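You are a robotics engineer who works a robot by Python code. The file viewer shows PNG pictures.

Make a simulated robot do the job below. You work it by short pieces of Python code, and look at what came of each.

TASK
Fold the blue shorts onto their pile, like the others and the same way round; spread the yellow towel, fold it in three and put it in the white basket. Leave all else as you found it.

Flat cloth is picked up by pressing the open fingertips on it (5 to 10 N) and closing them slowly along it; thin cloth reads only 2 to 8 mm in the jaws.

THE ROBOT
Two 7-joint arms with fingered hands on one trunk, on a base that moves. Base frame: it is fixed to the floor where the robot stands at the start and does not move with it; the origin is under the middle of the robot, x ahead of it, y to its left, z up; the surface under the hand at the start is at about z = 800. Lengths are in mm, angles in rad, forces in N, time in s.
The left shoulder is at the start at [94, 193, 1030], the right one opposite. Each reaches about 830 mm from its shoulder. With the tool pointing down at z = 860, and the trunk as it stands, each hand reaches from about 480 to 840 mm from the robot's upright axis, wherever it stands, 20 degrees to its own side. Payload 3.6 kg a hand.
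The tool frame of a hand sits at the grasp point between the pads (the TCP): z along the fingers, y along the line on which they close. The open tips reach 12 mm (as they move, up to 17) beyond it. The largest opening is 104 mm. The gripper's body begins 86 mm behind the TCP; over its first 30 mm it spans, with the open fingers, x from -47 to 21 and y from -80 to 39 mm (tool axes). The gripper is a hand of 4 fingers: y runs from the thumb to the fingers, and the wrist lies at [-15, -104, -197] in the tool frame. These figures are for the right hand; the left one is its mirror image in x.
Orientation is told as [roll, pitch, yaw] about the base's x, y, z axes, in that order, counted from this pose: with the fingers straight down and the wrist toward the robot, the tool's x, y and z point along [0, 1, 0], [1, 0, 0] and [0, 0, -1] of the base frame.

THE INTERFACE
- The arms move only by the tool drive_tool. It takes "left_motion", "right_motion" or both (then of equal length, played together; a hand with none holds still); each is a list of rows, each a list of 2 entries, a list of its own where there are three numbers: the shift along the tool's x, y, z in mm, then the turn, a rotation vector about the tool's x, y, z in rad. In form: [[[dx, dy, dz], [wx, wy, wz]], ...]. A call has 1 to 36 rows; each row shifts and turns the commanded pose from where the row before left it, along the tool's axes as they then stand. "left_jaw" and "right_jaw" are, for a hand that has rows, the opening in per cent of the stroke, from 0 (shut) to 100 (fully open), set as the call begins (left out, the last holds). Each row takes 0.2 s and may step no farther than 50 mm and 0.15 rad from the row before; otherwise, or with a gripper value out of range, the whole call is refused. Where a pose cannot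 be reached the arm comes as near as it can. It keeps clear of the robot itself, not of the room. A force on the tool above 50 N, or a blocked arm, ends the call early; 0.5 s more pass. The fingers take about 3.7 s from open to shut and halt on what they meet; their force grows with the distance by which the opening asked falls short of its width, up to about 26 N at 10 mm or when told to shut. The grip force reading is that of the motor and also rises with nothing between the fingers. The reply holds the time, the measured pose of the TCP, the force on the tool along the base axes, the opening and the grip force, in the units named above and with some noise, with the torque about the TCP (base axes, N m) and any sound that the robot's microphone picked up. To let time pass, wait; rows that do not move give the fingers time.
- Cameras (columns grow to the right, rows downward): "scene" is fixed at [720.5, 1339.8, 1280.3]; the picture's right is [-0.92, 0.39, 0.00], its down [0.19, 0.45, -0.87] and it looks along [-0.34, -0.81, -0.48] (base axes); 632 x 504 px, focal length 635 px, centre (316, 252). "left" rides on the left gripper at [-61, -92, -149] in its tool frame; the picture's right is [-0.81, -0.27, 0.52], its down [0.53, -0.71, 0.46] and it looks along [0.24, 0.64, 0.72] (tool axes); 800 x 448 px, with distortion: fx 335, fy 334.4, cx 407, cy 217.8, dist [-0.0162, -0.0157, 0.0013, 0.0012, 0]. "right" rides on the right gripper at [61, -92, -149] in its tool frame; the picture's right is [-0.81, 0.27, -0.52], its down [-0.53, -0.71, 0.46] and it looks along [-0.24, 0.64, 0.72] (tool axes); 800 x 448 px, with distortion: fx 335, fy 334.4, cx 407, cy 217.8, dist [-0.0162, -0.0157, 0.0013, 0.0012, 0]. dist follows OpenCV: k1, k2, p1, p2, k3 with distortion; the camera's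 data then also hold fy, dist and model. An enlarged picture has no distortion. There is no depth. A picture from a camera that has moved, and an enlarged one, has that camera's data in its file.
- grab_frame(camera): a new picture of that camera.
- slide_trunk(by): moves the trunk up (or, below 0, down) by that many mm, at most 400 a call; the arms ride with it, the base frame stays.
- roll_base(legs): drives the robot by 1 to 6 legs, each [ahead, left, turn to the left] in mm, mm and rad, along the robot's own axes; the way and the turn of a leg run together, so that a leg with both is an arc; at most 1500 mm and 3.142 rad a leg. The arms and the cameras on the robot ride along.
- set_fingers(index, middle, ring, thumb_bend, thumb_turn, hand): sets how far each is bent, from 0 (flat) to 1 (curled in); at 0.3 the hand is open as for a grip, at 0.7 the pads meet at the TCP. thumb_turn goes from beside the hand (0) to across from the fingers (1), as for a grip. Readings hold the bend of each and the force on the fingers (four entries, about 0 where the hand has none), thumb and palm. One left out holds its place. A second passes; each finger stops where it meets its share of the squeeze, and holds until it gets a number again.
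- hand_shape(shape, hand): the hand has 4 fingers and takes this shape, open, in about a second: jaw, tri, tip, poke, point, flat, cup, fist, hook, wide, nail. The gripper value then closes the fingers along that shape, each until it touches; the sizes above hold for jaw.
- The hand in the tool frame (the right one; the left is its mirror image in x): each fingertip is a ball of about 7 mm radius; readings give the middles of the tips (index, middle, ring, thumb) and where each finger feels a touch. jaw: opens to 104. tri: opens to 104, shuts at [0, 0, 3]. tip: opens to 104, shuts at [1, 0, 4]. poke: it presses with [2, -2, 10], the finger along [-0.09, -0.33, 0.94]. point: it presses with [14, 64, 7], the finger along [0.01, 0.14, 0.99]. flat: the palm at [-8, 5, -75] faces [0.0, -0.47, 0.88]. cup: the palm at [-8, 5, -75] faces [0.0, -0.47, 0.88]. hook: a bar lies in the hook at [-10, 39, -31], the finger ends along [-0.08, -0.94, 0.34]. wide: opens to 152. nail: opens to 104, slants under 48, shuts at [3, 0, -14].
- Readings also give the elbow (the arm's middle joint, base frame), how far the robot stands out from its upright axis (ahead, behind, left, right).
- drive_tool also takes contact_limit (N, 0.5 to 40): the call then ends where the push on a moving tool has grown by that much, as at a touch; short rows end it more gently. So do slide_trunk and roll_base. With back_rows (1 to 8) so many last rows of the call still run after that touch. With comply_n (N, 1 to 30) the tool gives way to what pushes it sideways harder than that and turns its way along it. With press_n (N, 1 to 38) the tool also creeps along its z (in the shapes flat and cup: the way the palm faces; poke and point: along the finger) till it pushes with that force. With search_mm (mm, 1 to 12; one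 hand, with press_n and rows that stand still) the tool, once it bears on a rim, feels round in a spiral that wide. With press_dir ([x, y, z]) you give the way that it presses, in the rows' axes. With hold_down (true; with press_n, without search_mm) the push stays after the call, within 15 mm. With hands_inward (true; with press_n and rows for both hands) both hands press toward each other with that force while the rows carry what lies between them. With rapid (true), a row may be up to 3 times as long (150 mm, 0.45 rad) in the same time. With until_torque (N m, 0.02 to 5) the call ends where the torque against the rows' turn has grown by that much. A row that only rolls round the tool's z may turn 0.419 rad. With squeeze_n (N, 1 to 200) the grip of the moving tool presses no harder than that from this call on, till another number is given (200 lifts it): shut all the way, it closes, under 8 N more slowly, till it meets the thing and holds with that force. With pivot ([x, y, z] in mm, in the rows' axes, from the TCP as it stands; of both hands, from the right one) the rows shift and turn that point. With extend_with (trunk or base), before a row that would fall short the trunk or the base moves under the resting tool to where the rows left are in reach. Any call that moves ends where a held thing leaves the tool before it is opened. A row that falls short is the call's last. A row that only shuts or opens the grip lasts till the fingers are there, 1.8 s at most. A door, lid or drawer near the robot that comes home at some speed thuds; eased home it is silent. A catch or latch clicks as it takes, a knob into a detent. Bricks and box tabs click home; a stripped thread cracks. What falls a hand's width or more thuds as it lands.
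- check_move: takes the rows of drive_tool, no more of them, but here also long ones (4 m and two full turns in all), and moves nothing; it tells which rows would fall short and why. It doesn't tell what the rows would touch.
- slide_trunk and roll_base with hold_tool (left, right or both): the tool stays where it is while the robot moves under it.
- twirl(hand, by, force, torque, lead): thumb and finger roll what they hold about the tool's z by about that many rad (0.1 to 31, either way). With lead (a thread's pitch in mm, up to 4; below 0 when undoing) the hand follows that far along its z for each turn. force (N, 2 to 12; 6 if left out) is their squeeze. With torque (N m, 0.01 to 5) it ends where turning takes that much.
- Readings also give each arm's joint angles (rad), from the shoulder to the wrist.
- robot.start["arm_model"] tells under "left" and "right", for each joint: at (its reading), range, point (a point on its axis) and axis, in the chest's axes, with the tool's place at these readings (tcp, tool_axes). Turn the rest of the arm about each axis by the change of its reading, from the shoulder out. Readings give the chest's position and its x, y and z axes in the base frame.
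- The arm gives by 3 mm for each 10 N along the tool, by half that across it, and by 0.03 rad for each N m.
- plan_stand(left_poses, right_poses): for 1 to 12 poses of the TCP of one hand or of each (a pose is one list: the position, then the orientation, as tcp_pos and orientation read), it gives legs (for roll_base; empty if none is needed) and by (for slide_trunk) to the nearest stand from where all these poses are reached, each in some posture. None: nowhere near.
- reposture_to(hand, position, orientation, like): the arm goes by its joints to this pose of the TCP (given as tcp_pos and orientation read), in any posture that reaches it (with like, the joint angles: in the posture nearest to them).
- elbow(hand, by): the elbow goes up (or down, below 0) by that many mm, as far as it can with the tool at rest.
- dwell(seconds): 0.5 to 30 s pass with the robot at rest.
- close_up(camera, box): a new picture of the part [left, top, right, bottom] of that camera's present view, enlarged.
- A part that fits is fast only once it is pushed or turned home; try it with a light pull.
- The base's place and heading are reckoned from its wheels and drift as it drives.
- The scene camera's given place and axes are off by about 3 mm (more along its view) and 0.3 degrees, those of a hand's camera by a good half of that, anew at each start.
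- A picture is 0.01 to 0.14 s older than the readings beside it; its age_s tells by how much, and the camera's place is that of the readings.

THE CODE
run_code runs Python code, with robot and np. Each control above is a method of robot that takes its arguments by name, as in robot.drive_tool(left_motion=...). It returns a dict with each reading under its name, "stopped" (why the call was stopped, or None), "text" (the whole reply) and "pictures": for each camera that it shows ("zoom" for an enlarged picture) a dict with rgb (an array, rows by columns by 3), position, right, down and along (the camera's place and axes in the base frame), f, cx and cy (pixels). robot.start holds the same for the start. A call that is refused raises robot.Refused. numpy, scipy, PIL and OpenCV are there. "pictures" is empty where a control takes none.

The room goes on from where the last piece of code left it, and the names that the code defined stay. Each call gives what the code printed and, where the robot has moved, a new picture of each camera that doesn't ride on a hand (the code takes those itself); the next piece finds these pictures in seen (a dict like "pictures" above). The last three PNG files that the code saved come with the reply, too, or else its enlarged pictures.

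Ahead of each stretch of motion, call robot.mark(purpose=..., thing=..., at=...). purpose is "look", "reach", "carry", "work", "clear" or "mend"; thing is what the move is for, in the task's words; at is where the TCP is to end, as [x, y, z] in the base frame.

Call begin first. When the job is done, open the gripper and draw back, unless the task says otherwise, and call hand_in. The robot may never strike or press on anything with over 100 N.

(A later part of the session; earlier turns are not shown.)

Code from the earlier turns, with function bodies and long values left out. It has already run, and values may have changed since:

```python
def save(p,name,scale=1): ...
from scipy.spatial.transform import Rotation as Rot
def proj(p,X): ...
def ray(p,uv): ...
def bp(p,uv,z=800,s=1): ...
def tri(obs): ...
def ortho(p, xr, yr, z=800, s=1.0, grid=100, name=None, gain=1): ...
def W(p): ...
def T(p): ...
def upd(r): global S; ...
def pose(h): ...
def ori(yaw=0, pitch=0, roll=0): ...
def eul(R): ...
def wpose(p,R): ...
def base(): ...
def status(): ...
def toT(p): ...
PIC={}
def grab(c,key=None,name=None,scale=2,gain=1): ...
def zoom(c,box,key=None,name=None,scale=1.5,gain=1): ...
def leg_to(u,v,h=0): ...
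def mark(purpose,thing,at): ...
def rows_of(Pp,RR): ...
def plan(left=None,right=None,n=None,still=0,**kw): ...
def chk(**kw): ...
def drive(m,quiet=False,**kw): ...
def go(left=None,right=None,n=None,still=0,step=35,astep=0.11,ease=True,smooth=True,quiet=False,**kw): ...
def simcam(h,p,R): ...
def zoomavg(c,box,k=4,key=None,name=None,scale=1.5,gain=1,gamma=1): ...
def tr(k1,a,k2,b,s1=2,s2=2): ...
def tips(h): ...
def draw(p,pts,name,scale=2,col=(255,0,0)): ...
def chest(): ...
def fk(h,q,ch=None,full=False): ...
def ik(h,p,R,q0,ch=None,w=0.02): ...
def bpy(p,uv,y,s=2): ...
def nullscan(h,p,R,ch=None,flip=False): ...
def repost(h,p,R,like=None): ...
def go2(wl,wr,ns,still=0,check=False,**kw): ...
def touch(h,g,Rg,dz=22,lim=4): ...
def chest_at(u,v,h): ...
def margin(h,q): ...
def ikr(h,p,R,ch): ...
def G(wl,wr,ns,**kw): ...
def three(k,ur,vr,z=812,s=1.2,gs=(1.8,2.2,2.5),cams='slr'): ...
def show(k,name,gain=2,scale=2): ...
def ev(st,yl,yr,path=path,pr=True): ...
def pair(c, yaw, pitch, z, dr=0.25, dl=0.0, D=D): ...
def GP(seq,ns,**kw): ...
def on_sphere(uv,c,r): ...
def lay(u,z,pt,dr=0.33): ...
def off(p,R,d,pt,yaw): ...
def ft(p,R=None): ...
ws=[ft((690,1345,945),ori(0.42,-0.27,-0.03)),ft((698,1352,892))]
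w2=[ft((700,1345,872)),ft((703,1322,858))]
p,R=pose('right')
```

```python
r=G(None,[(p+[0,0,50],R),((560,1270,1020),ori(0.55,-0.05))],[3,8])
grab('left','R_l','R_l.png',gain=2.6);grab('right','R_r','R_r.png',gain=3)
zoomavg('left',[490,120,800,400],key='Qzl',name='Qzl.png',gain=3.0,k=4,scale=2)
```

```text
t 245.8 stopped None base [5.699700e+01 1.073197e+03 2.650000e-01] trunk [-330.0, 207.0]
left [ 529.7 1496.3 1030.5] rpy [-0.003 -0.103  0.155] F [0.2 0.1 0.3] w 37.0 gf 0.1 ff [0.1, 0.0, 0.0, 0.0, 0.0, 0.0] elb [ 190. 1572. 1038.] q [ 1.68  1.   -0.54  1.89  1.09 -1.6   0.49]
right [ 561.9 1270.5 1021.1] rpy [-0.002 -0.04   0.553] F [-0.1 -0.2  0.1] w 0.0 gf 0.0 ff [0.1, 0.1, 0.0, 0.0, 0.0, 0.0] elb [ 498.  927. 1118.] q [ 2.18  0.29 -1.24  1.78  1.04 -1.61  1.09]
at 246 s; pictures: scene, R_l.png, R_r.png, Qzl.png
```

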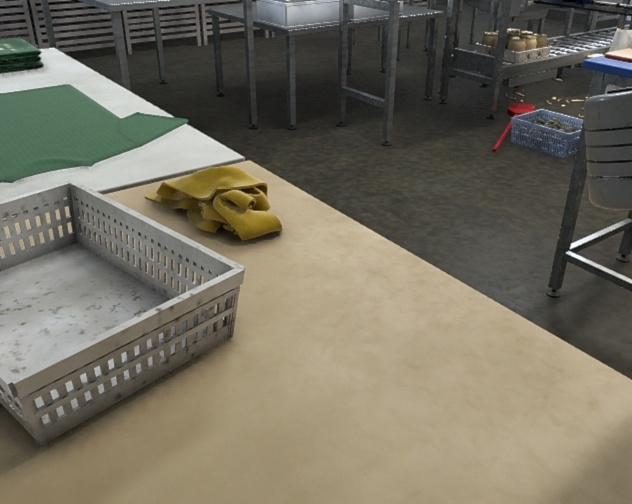

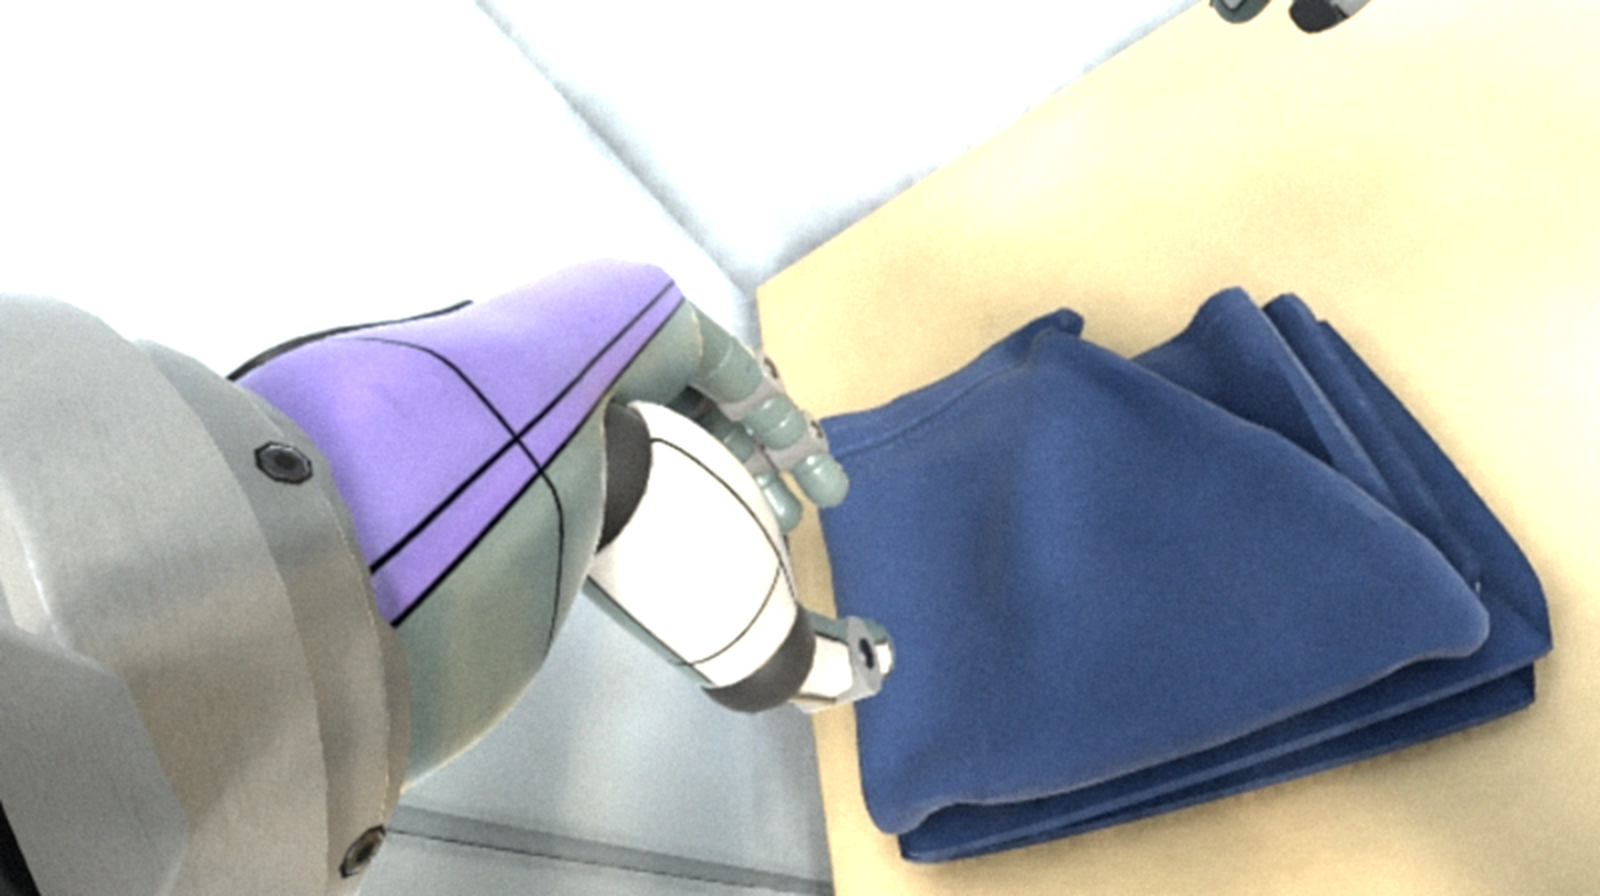

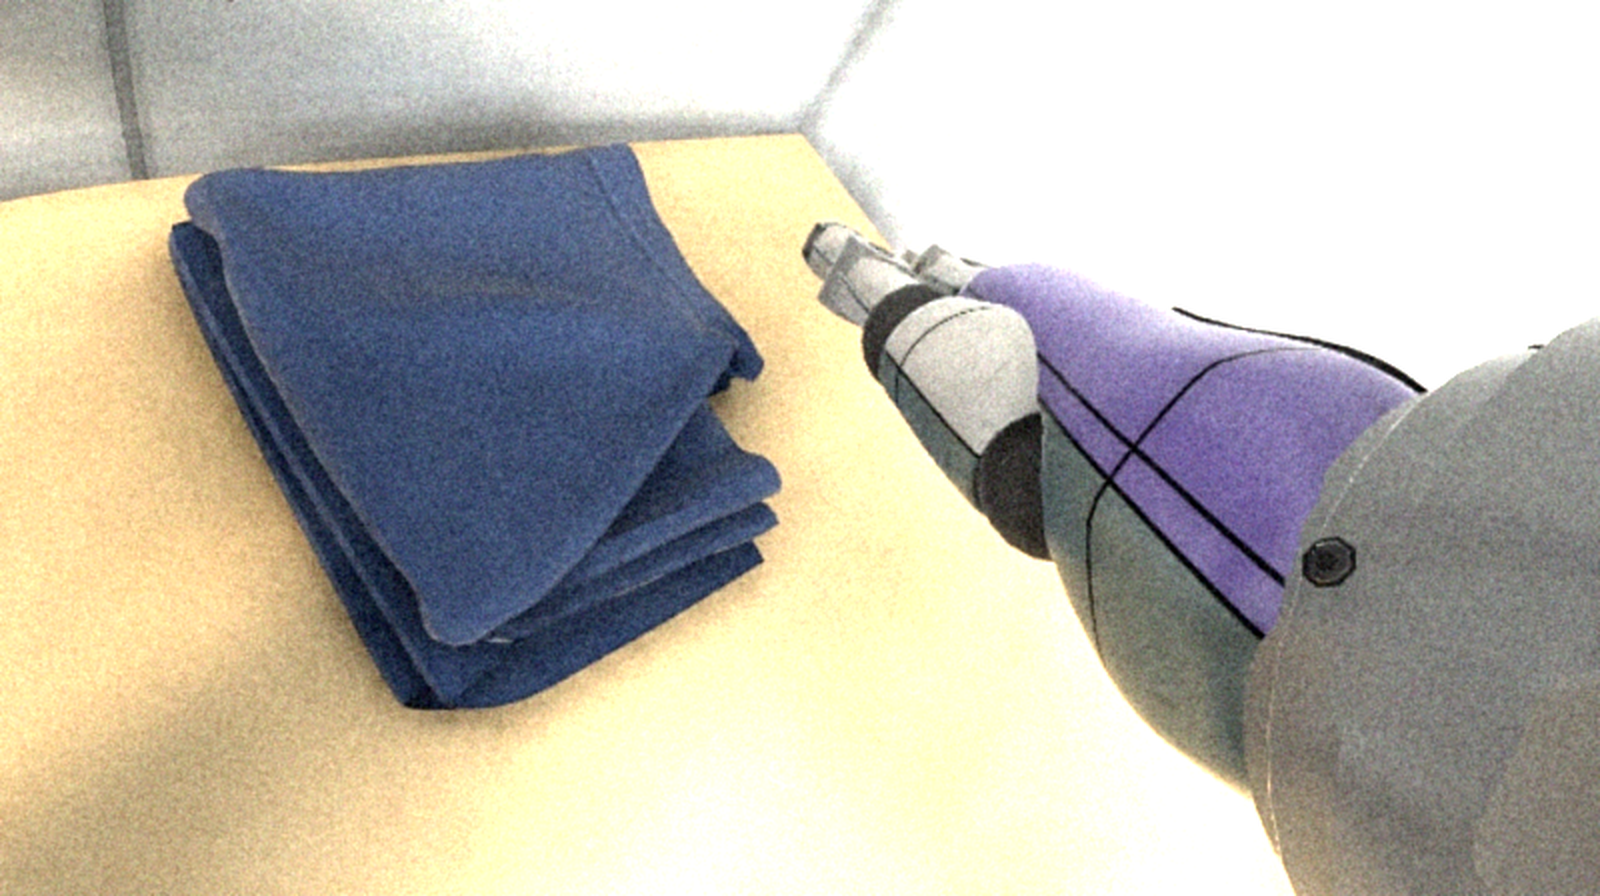

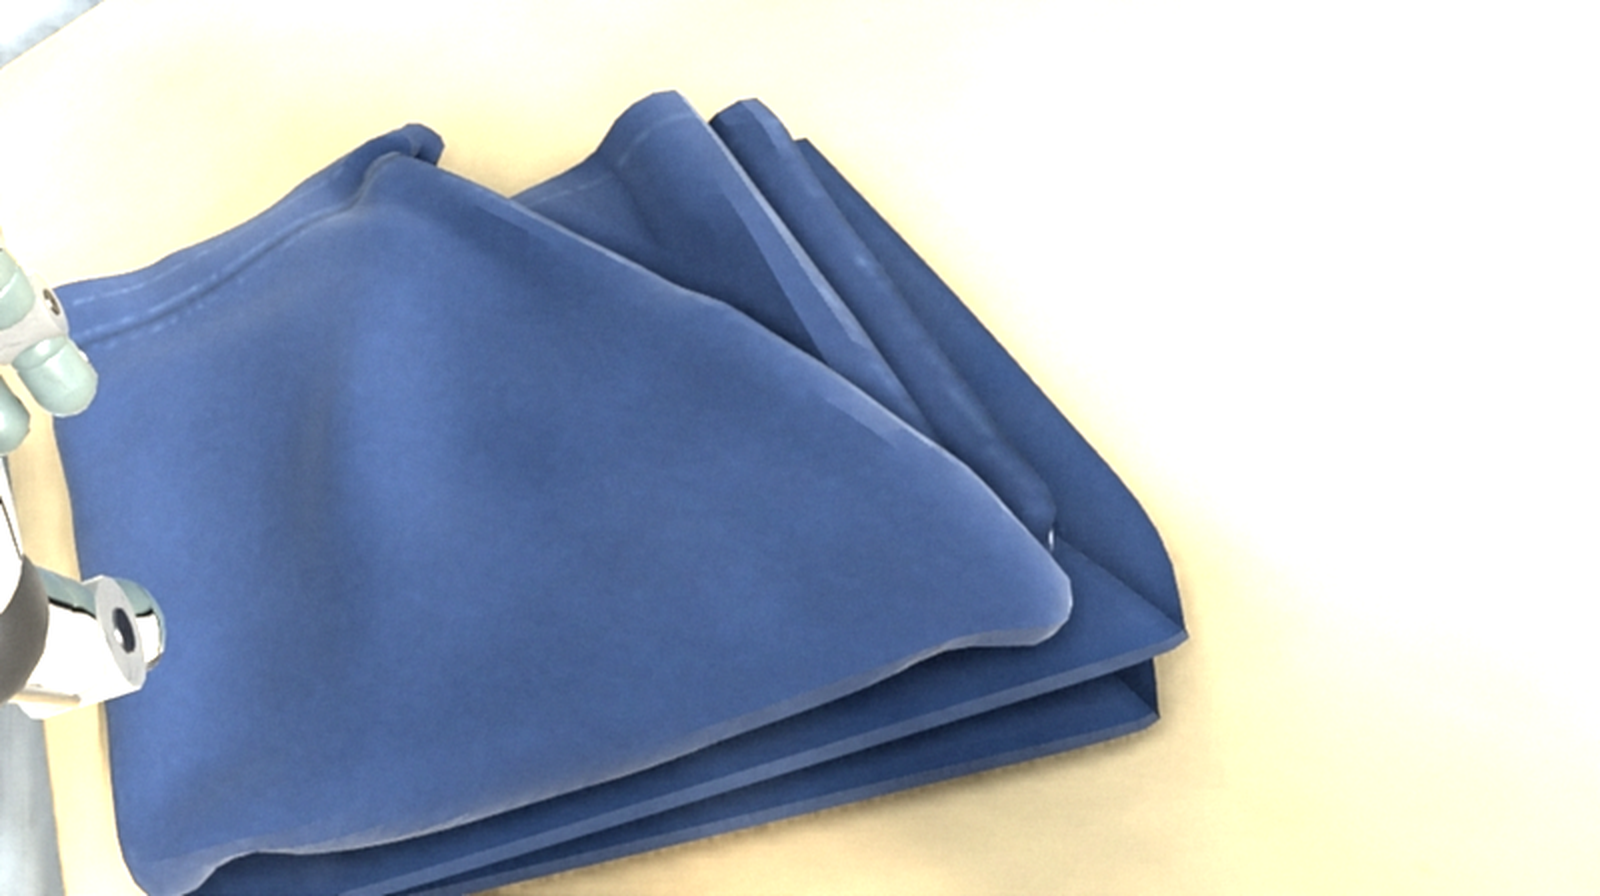

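```python
for nm,a,b in [('waist R tip',(1070,310),(760,362)),('waist bump',(1050,333),(735,342)),('leg roll',(1237,288),(776,468)),('leg 2',(1288,295),(775,515))]:
    print(nm,tr('R_l',a,'R_r',b))
zoomavg('scene',[135,140,295,268],key='Tz',name='Tz.png',gain=1.6,k=6,scale=2.4)
for k in ('start_left','start_right'): show(k,k+'.png',1.6)
```

```text
waist R tip ([754.0, 1397.0, 856.0], 0.4)
waist bump ([739.0, 1414.0, 862.0], 0.8)
leg roll ([698.0, 1324.0, 873.0], 1.2)
leg 2 ([694.0, 1303.0, 854.0], 0.5)
at 246 s; pictures: Tz.png, start_left.png, start_right.png
```

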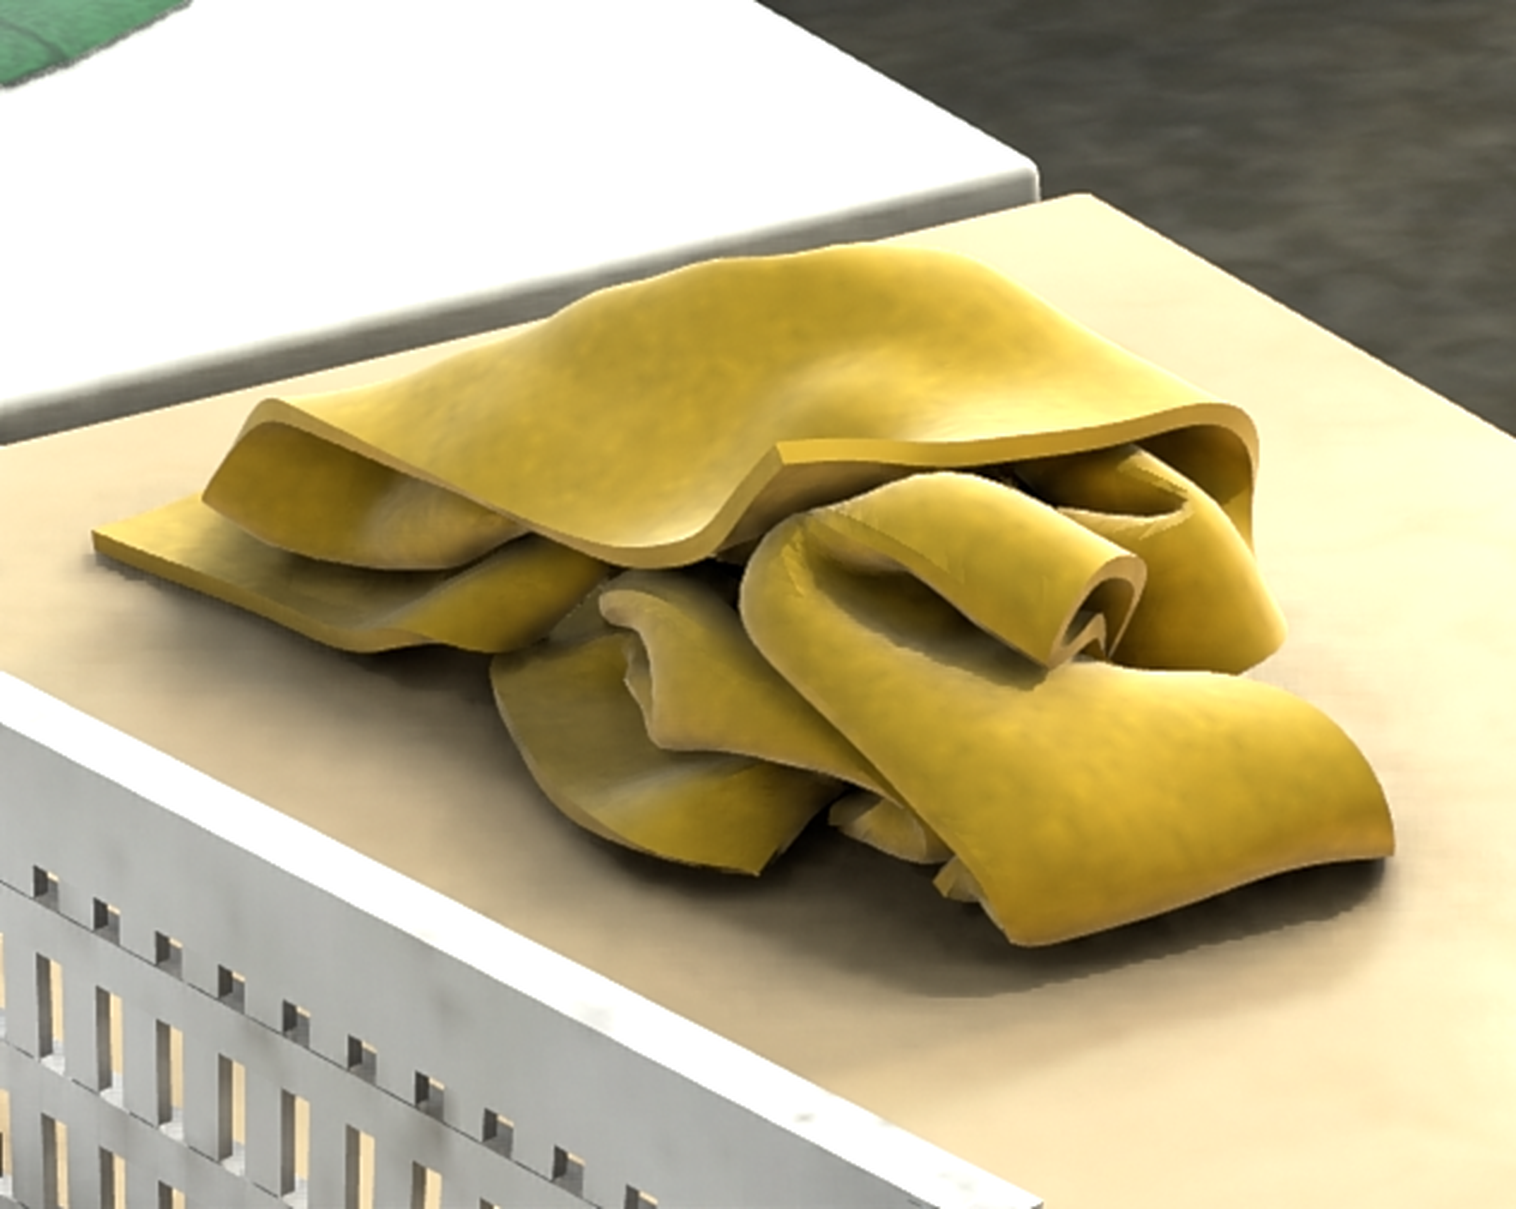

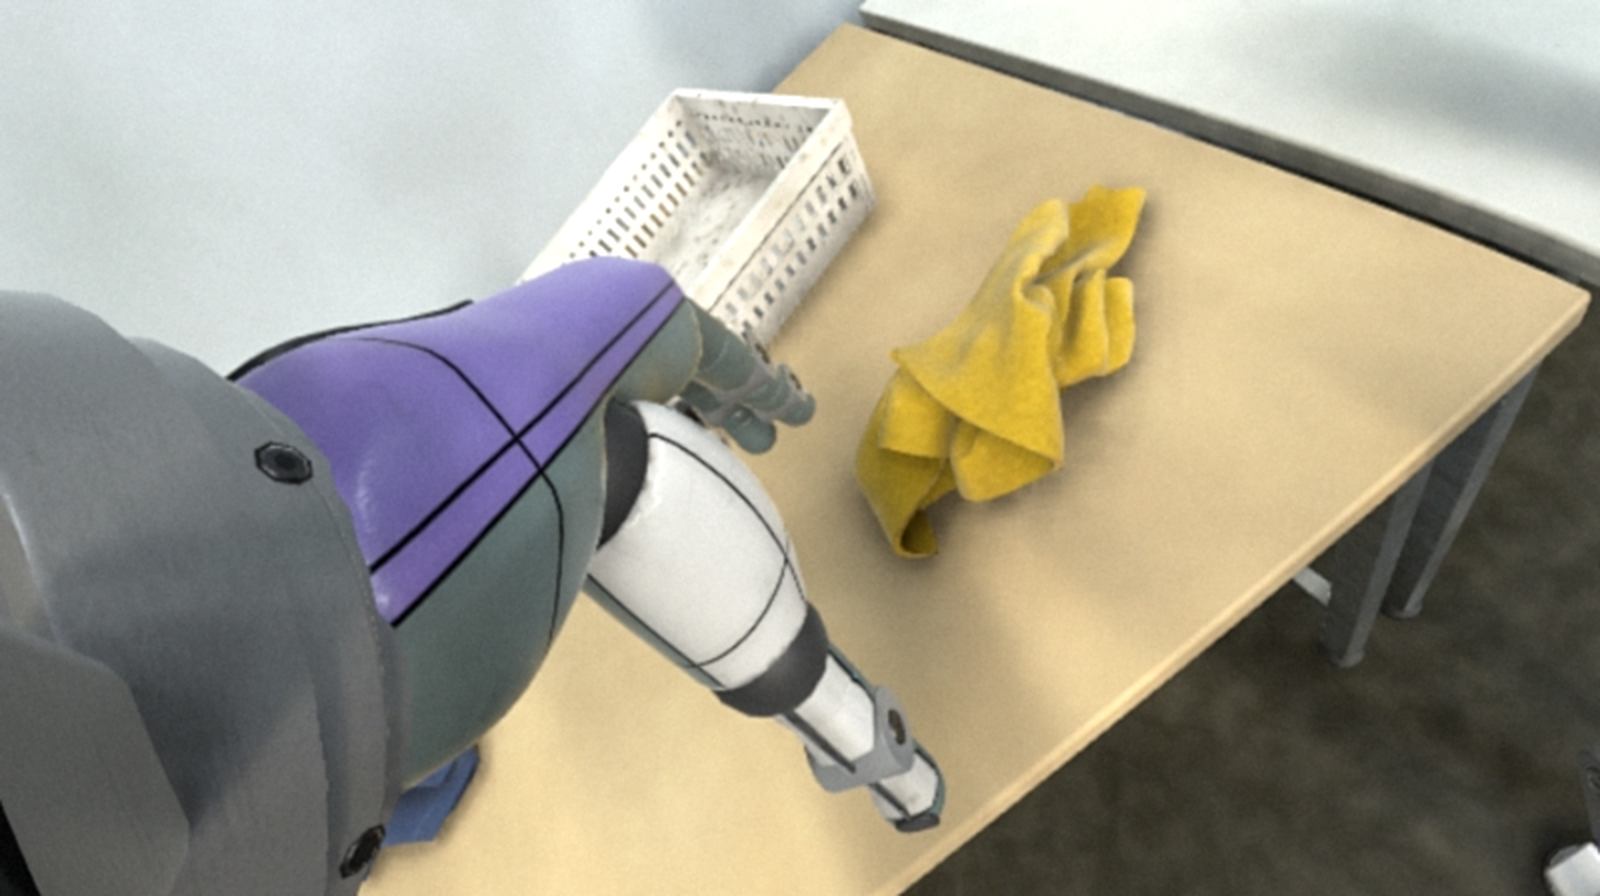

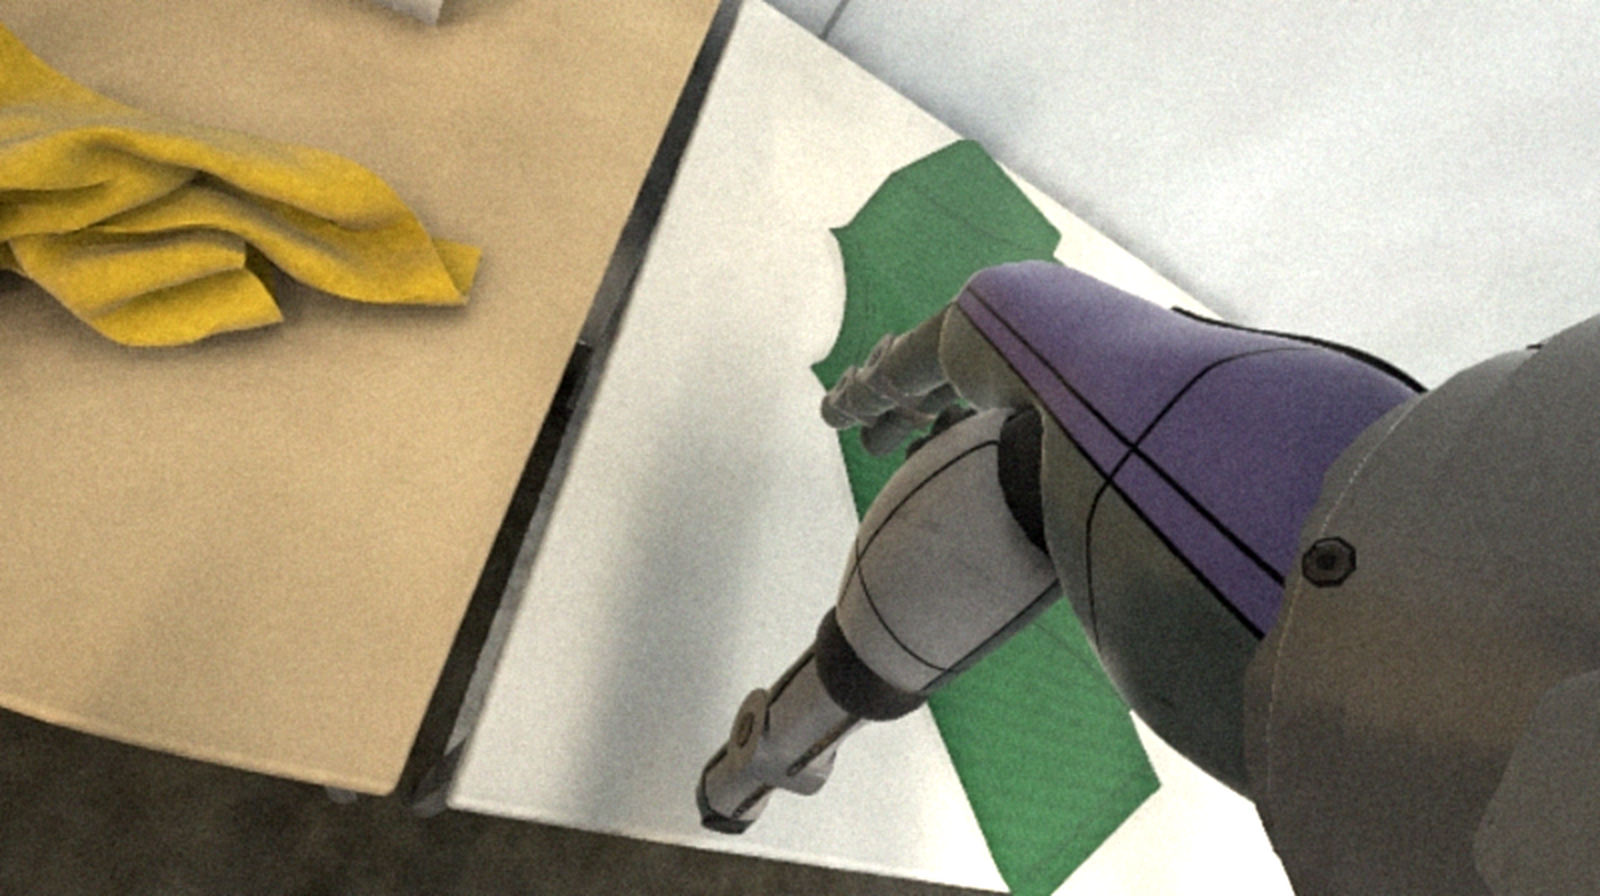

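```python
sT=1516/PIC['Tz']['rgb'].shape[1]
print('A',tr('Tz',(778,447),'start_left',(895,352),s1=sT),'C',tr('Tz',(205,497),'start_right',(465,305),s1=sT),'B',tr('Tz',(93,535),'start_right',(482,248),s1=sT))
mark('reach','yellow towel',[540,250,1020])
upd(robot.hand_shape(shape='jaw',hand='right'))
upd(robot.roll_base(legs=[leg_to(0,170,0.0)]));status()
grab('left','U_l','U_l.png',gain=1.6);grab('right','U_r','U_r.png',gain=1.8);grab('scene','U_s','U_s.png',gain=1.6)
```

```text
A ([569.0, 282.0, 872.0], 0.5) C ([593.0, 82.0, 796.0], 4.8) B ([625.0, 91.0, 801.0], 0.9)
t 254.9 stopped None base [8.7300e+00 1.9612e+02 1.6000e-02] trunk [-329.0, 207.0]
left [ 569.4  491.6 1030.6] rpy [-0.004 -0.105 -0.09 ] F [ 0.1 -0.   0.2] w 37.0 gf 0.0 ff [0.1, 0.0, 0.1, 0.1, 0.0, 0.1] elb [ 258.  646. 1038.] q [ 1.68  1.   -0.54  1.89  1.09 -1.6   0.49]
right [ 547.   264.9 1020.6] rpy [-0.002 -0.038  0.308] F [-0.1 -0.2  0.2] w 96.9 gf 0.0 ff [0.1, 0.0, 0.1, 0.0, 0.0, 0.0] elb [ 402.  -53. 1118.] q [ 2.18  0.29 -1.24  1.77  1.04 -1.61  1.09]
at 257 s; pictures: scene, U_l.png, U_r.png, U_s.png
```

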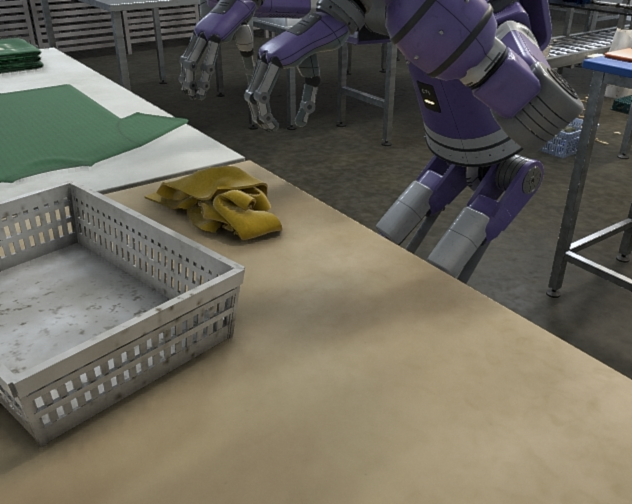

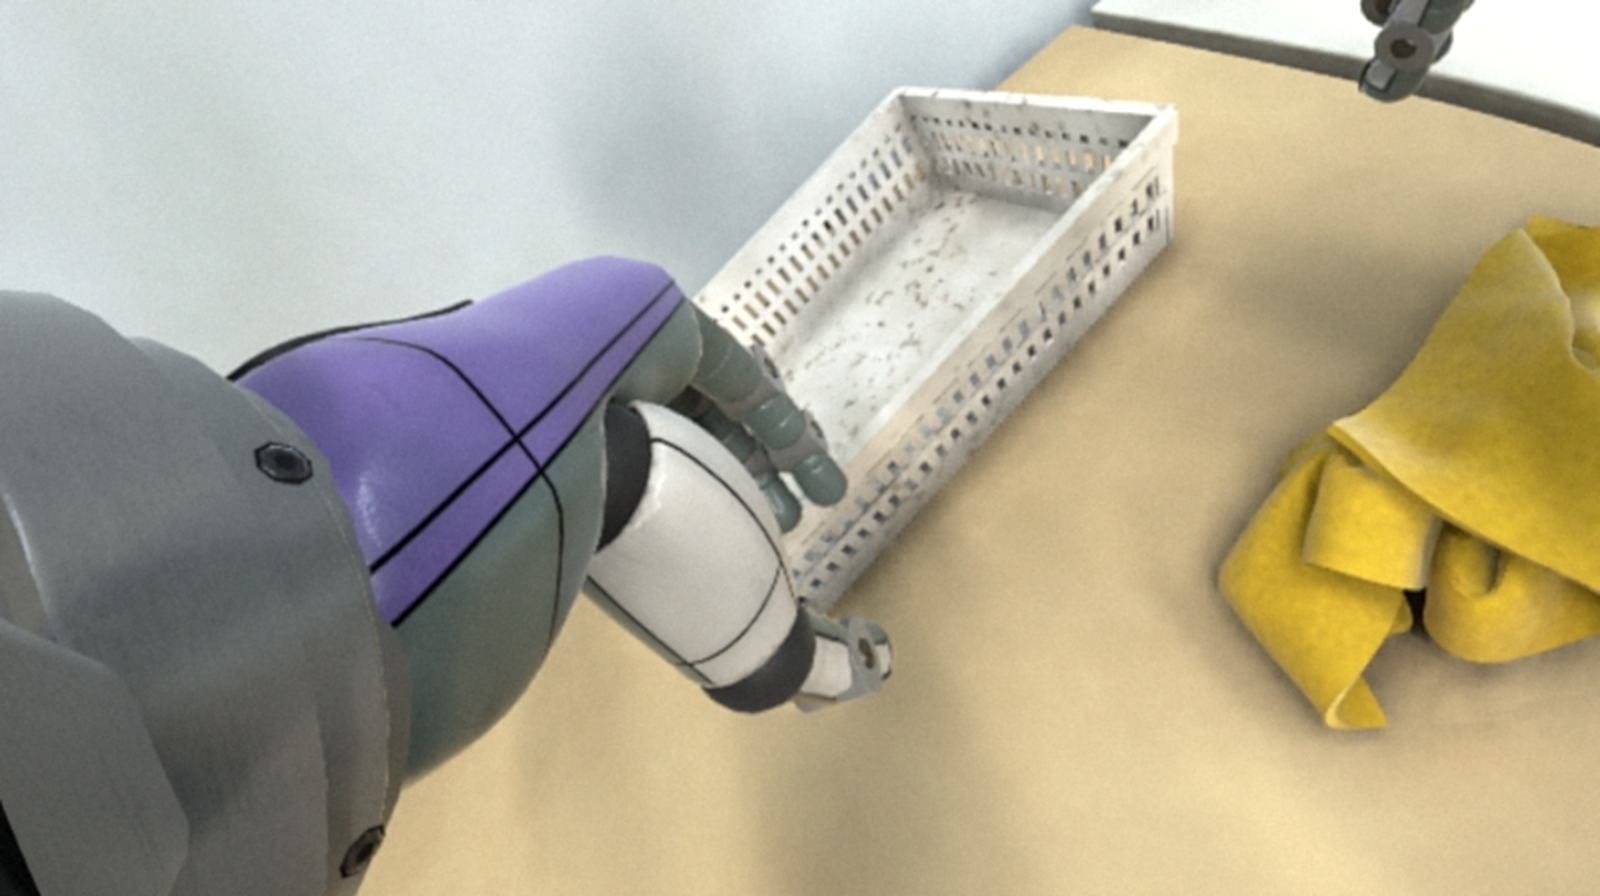

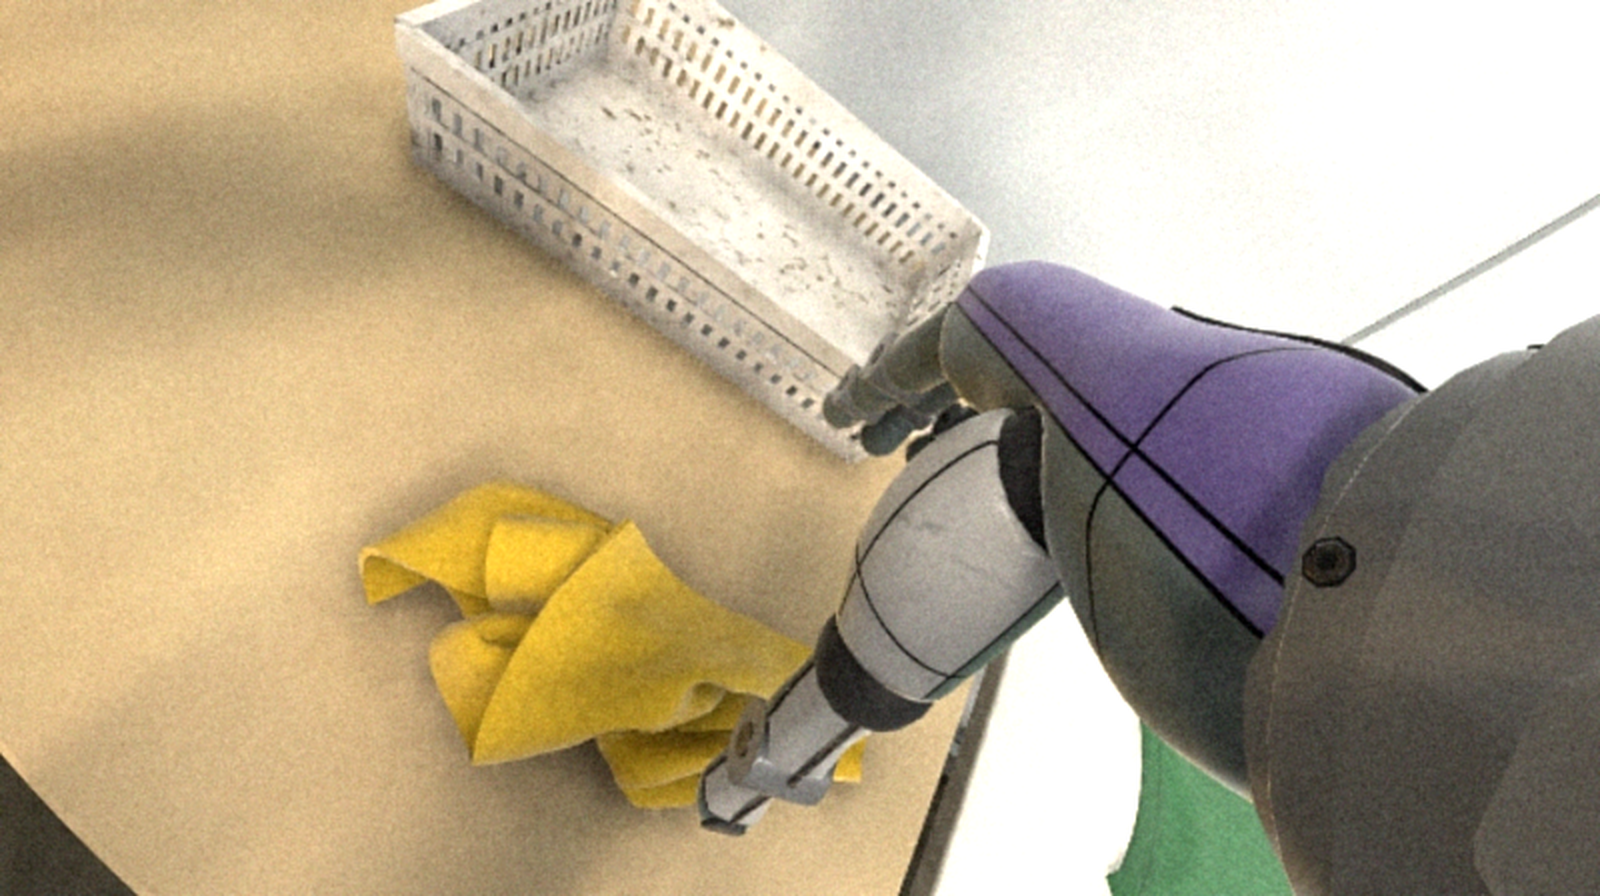

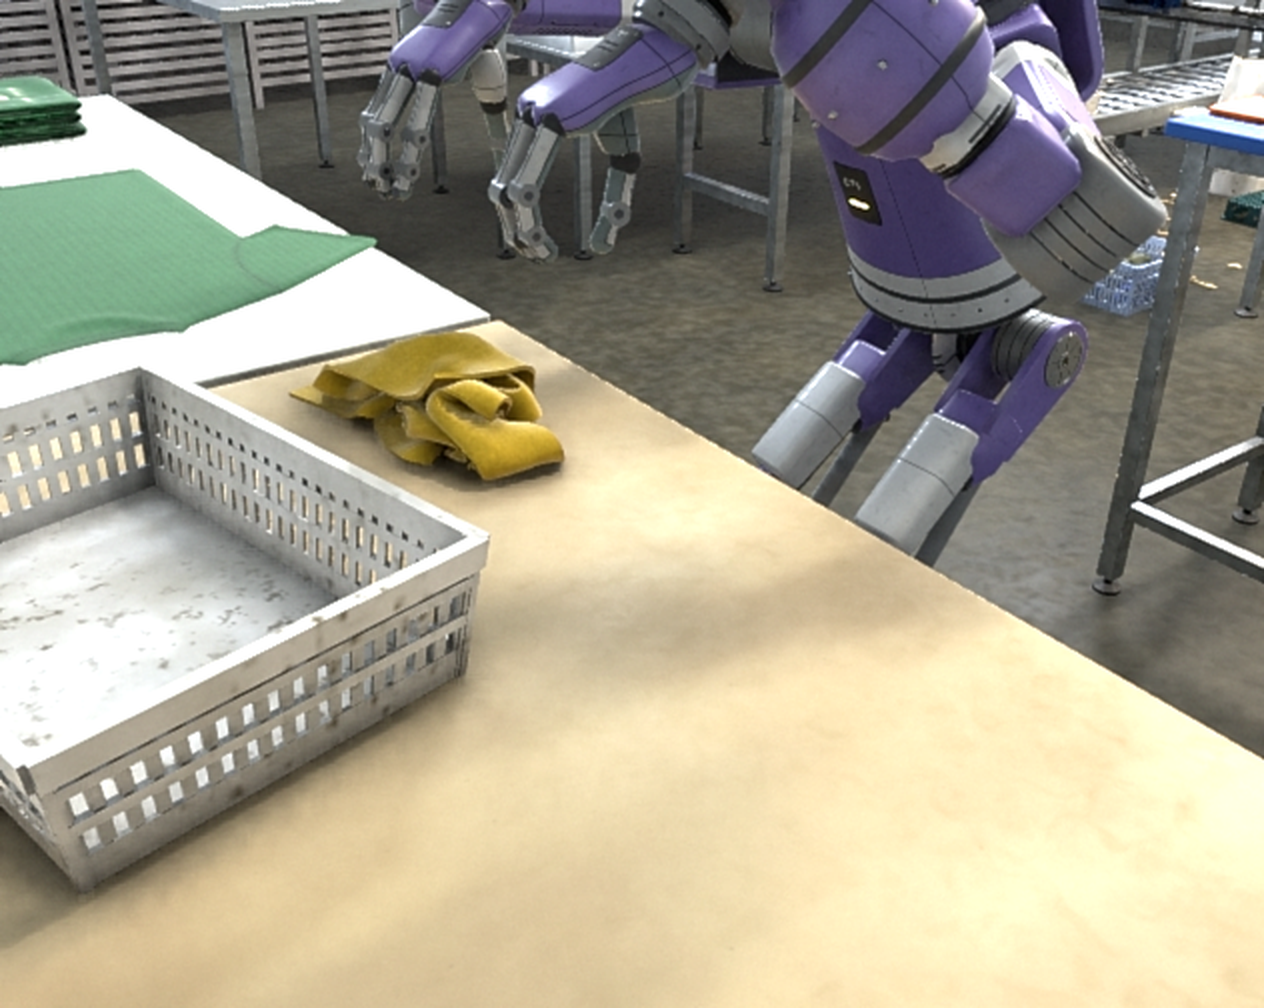

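```python
print('A now',tr('U_l',(1330,428),'U_r',(631,522)))
print('left tip',tr('U_l',(1386,727),'U_r',(370,603)),'scene',tr('Tz',(1392,850),'start_left',(938,552),s1=sT))
print('B now',np.round(bp(PIC['U_l'],(1535,217),803,2)),np.round(bp(PIC['U_r'],(866,738),803,2)),'C',np.round(bp(PIC['U_r'],(860,781),803,2)))
print('table corner far right now',np.round(bp(PIC['U_l'],(1075,26),800,2)),'start',np.round(bp(PIC['start_left'],(850,25),800,2)))
print('basket NL now',np.round(bp(PIC['U_r'],(396,20),897,2)),'scene',np.round(bp(PIC['U_s'],(489,535),897,2)),'NR',np.round(bp(PIC['U_l'],(1176,104),897,2)),np.round(bp(PIC['U_s'],(141,368),897,2)))
zoomavg('right',[170,225,450,420],key='Uzr',name='Uzr.png',gain=1.9,k=8,scale=2)
zoomavg('left',[590,90,800,380],key='Uzl',name='Uzl.png',gain=1.7,k=6,scale=2)
```

```text
A now ([603.0, 314.0, 871.0], 0.0)
left tip ([514.0, 371.0, 802.0], 0.2) scene ([488.0, 346.0, 797.0], 1.5)
B now [668. 126. 803.] [653. 122. 803.] C [629. 113. 803.]
table corner far right now [1148.   95.  800.] start [1092.   27.  800.]
basket NL now [700. 616. 897.] scene [682. 571. 897.] NR [812. 219. 897.] [773. 192. 897.]
at 261 s; pictures: Uzr.png, Uzl.png
```

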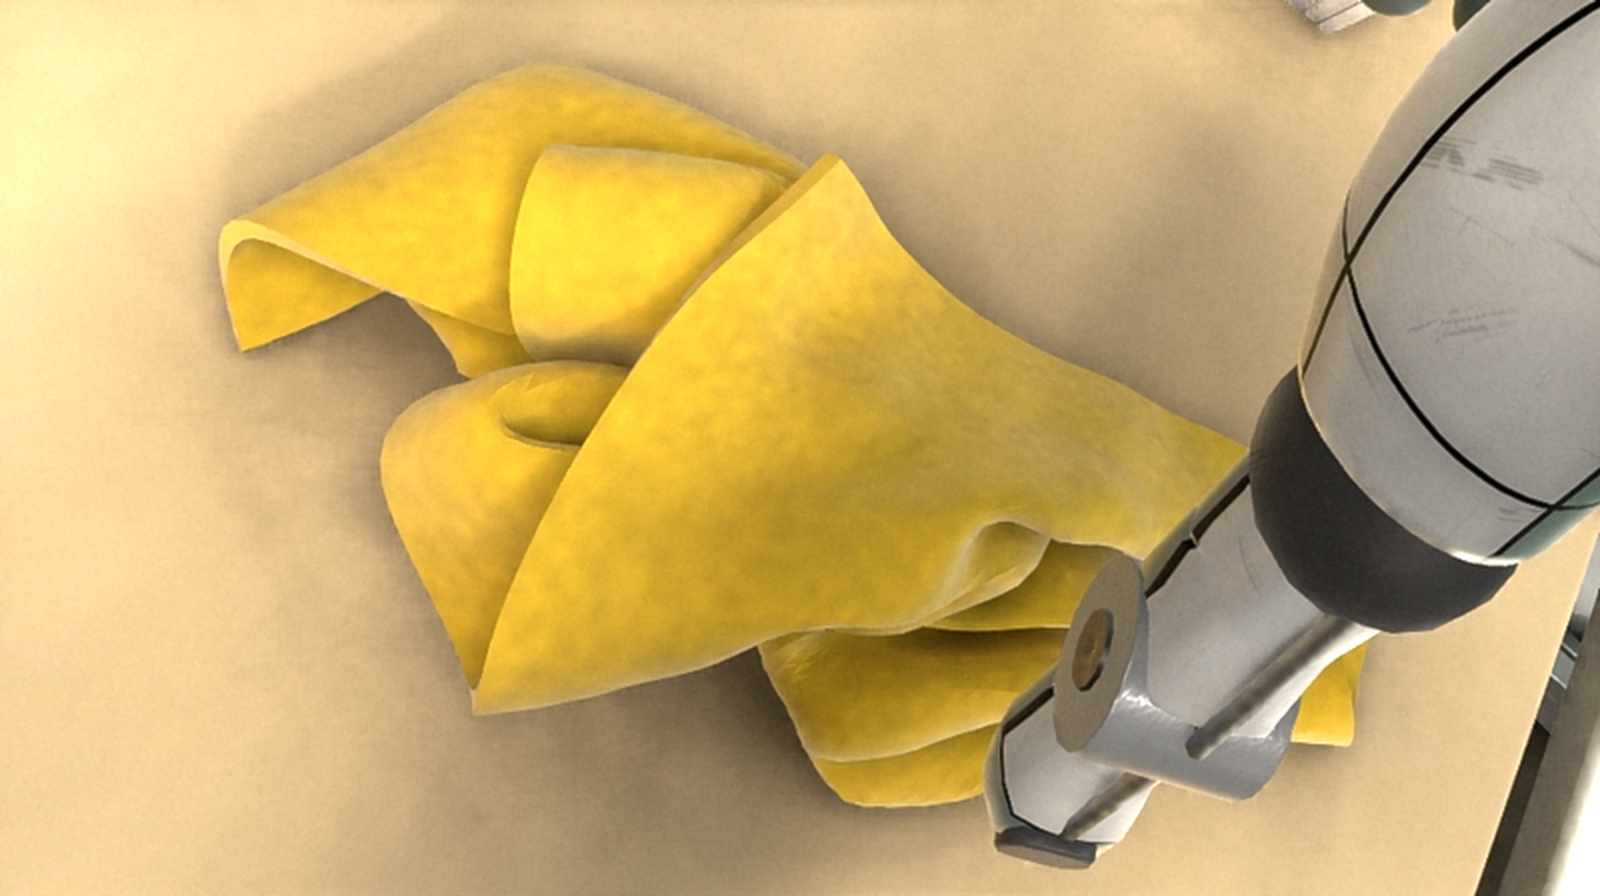

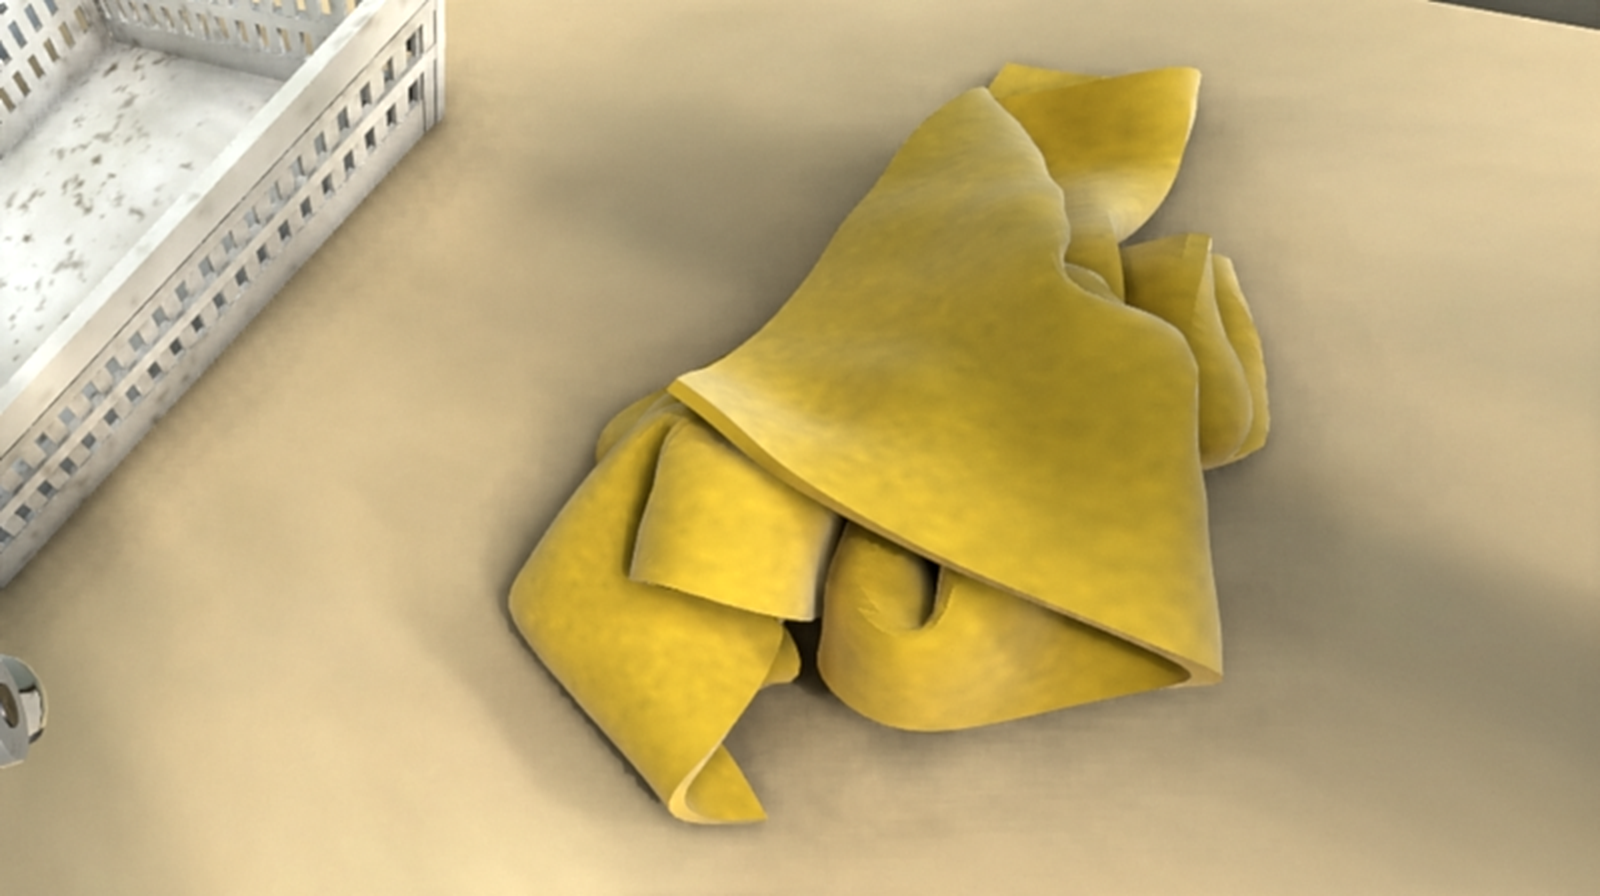

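```python
def fit2(A,B):
    A=np.array(A,float);B=np.array(B,float);a=A-A.mean(0);b=B-B.mean(0)
    ph=np.arctan2((a[:,0]*b[:,1]-a[:,1]*b[:,0]).sum(),(a*b).sum());Rz=np.array([[np.cos(ph),-np.sin(ph)],[np.sin(ph),np.cos(ph)]])
    t=B.mean(0)-Rz@A.mean(0);print('phi',round(ph,3),'res',np.round(A@Rz.T+t-B));return ph,t
DR=fit2([(569,282),(488,346),(682,571),(773,192),(625,91)],[(603,314),(514,371),(700,616),(812,219),(662,124)])
def fixs(k,new=None):
    p=dict(PIC[k]);Z=Rot.from_euler('z',DR[0]).as_matrix()
    if p.get('fixed'): return p
    p['position']=Z@np.array(p['position'])+[*DR[1],0]
    for a in ('right','down','along'): p[a]=Z@np.array(p[a])
    p['fixed']=True;PIC[new or k]=p;return p
fixs('Tz','Tf')
def t3(*obs):
    X,e=tri([(PIC[k],(uv[0]/s,uv[1]/s)) for k,uv,s in obs]);return np.round(X).tolist(),np.round(e,1).tolist()
print('A',t3(('Uzl',(670,385),2),('Uzr',(833,153),2),('Tf',(778,447),sT)))
print('C',t3(('Uzl',(1198,70),2),('Uzr',(1352,745),2)))
print('valley',t3(('Uzl',(1000,105),2),('Tf',(205,497),sT)),'crest',t3(('Uzl',(985,90),2),('Tf',(272,400),sT)))
print('B',t3(('Uzl',(1008,65),2),('Tf',(93,535),sT)))
print('dip',t3(('Uzl',(780,315),2),('Uzr',(980,315),2),('Tf',(650,548),sT)))
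print('A edge fold',t3(('Uzl',(1220,680),2),('Uzr',(475,713),2)))
print('roll corner',t3(('Uzl',(630,578),2),('Uzr',(548,147),2)),'roll top',t3(('Uzl',(690,425),2),('Uzr',(765,178),2)))
print(np.round(proj(PIC['Tf'],[[629,113,803],[615,115,830]])*sT))
```

```text
phi 0.038 res [[ -3.  -2.]
 [  3.   2.]
 [  2. -11.]
 [ -4.  11.]
 [  2.  -1.]]
A ([601.0, 316.0, 874.0], [0.2, 0.2, 0.1])
C ([624.0, 117.0, 813.0], [0.7, 0.7])
valley ([649.0, 153.0, 817.0], [0.3, 0.3]) crest ([641.0, 172.0, 842.0], [1.7, 1.7])
B ([666.0, 129.0, 805.0], [1.6, 1.6])
dip ([613.0, 269.0, 844.0], [3.3, 3.5, 6.7])
A edge fold ([492.0, 284.0, 837.0], [0.2, 0.2])
roll corner ([570.0, 358.0, 849.0], [1.0, 1.0]) roll top ([588.0, 322.0, 872.0], [1.1, 1.1])
[[237. 469.]
 [292. 331.]]
at 261 s; pictures: none, as the robot has not moved
```

```python
def curve3(k1,pl1,k2,pl2,s1=2,s2=2,zr=(800,890)):
    pl2=np.array(pl2,float);dense=np.concatenate([np.linspace(pl2[i],pl2[i+1],40) for i in range(len(pl2)-1)])
    zs=np.arange(*zr,0.5)
    for uv in pl1:
        X=np.array([bp(PIC[k1],uv,z,s1) for z in zs]);q=proj(PIC[k2],X)*s2
        d=np.linalg.norm(q[:,None]-dense[None],axis=2).min(1);i=np.nanargmin(d);print(np.round(X[i]),round(d[i],1),end='; ')
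    print()
e1s=[(778,447),(745,490),(710,525),(660,547),(600,543),(520,515),(430,470),(350,425),(275,400)]
e2s=[(778,447),(850,443),(940,438),(1050,425),(1150,410),(1215,403)]
curve3('Uzr',[(845,165),(875,210),(905,252),(960,300),(1020,340),(1110,380),(1240,440)],'Tf',e1s,s2=sT)
curve3('Uzr',[(825,172),(780,215),(720,268),(660,335),(600,420),(545,515),(505,610)],'Tf',e2s,s2=sT)
curve3('Uzl',[(700,372),(735,352),(780,315),(820,255),(880,175)],'Tf',e1s,s2=sT)
curve3('Uzl',[(710,405),(760,452),(820,492),(900,535),(1000,580),(1100,620)],'Tf',e2s,s2=sT)
zoomavg('left',[740,90,800,150],key='Cz',name='Cz.png',gain=1.9,k=8,scale=2)
zoomavg('scene',[195,172,245,212],key='Az',name='Az.png',gain=2.2,k=8,scale=2)
```

```text
[605. 313. 868.] 0.4; [609. 302. 856.] 0.8; [611. 290. 849.] 0.9; [616. 272. 843.] 0.9; [621. 255. 842.] 1.5; [629. 232. 844.] 1.1; [641. 198. 848.] 0.9; 
[598. 314. 872.] 1.0; [585. 314. 870.] 0.7; [569. 314. 867.] 1.1; [552. 312. 864.] 1.1; [534. 308. 861.] 1.4; [517. 302. 856.] 0.5; [503. 294. 852.] 6.0; 
[609. 300. 854.] 0.3; [613. 285. 846.] 0.7; [617. 265. 842.] 0.6; [626. 243. 843.] 1.3; [636. 213. 846.] 0.7; 
[592. 313. 871.] 1.2; [574. 315. 868.] 1.2; [559. 313. 866.] 0.6; [542. 309. 862.] 0.8; [525. 302. 858.] 1.1; [509. 295. 853.] 1.0;
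at 264 s; pictures: Cz.png, Az.png
```

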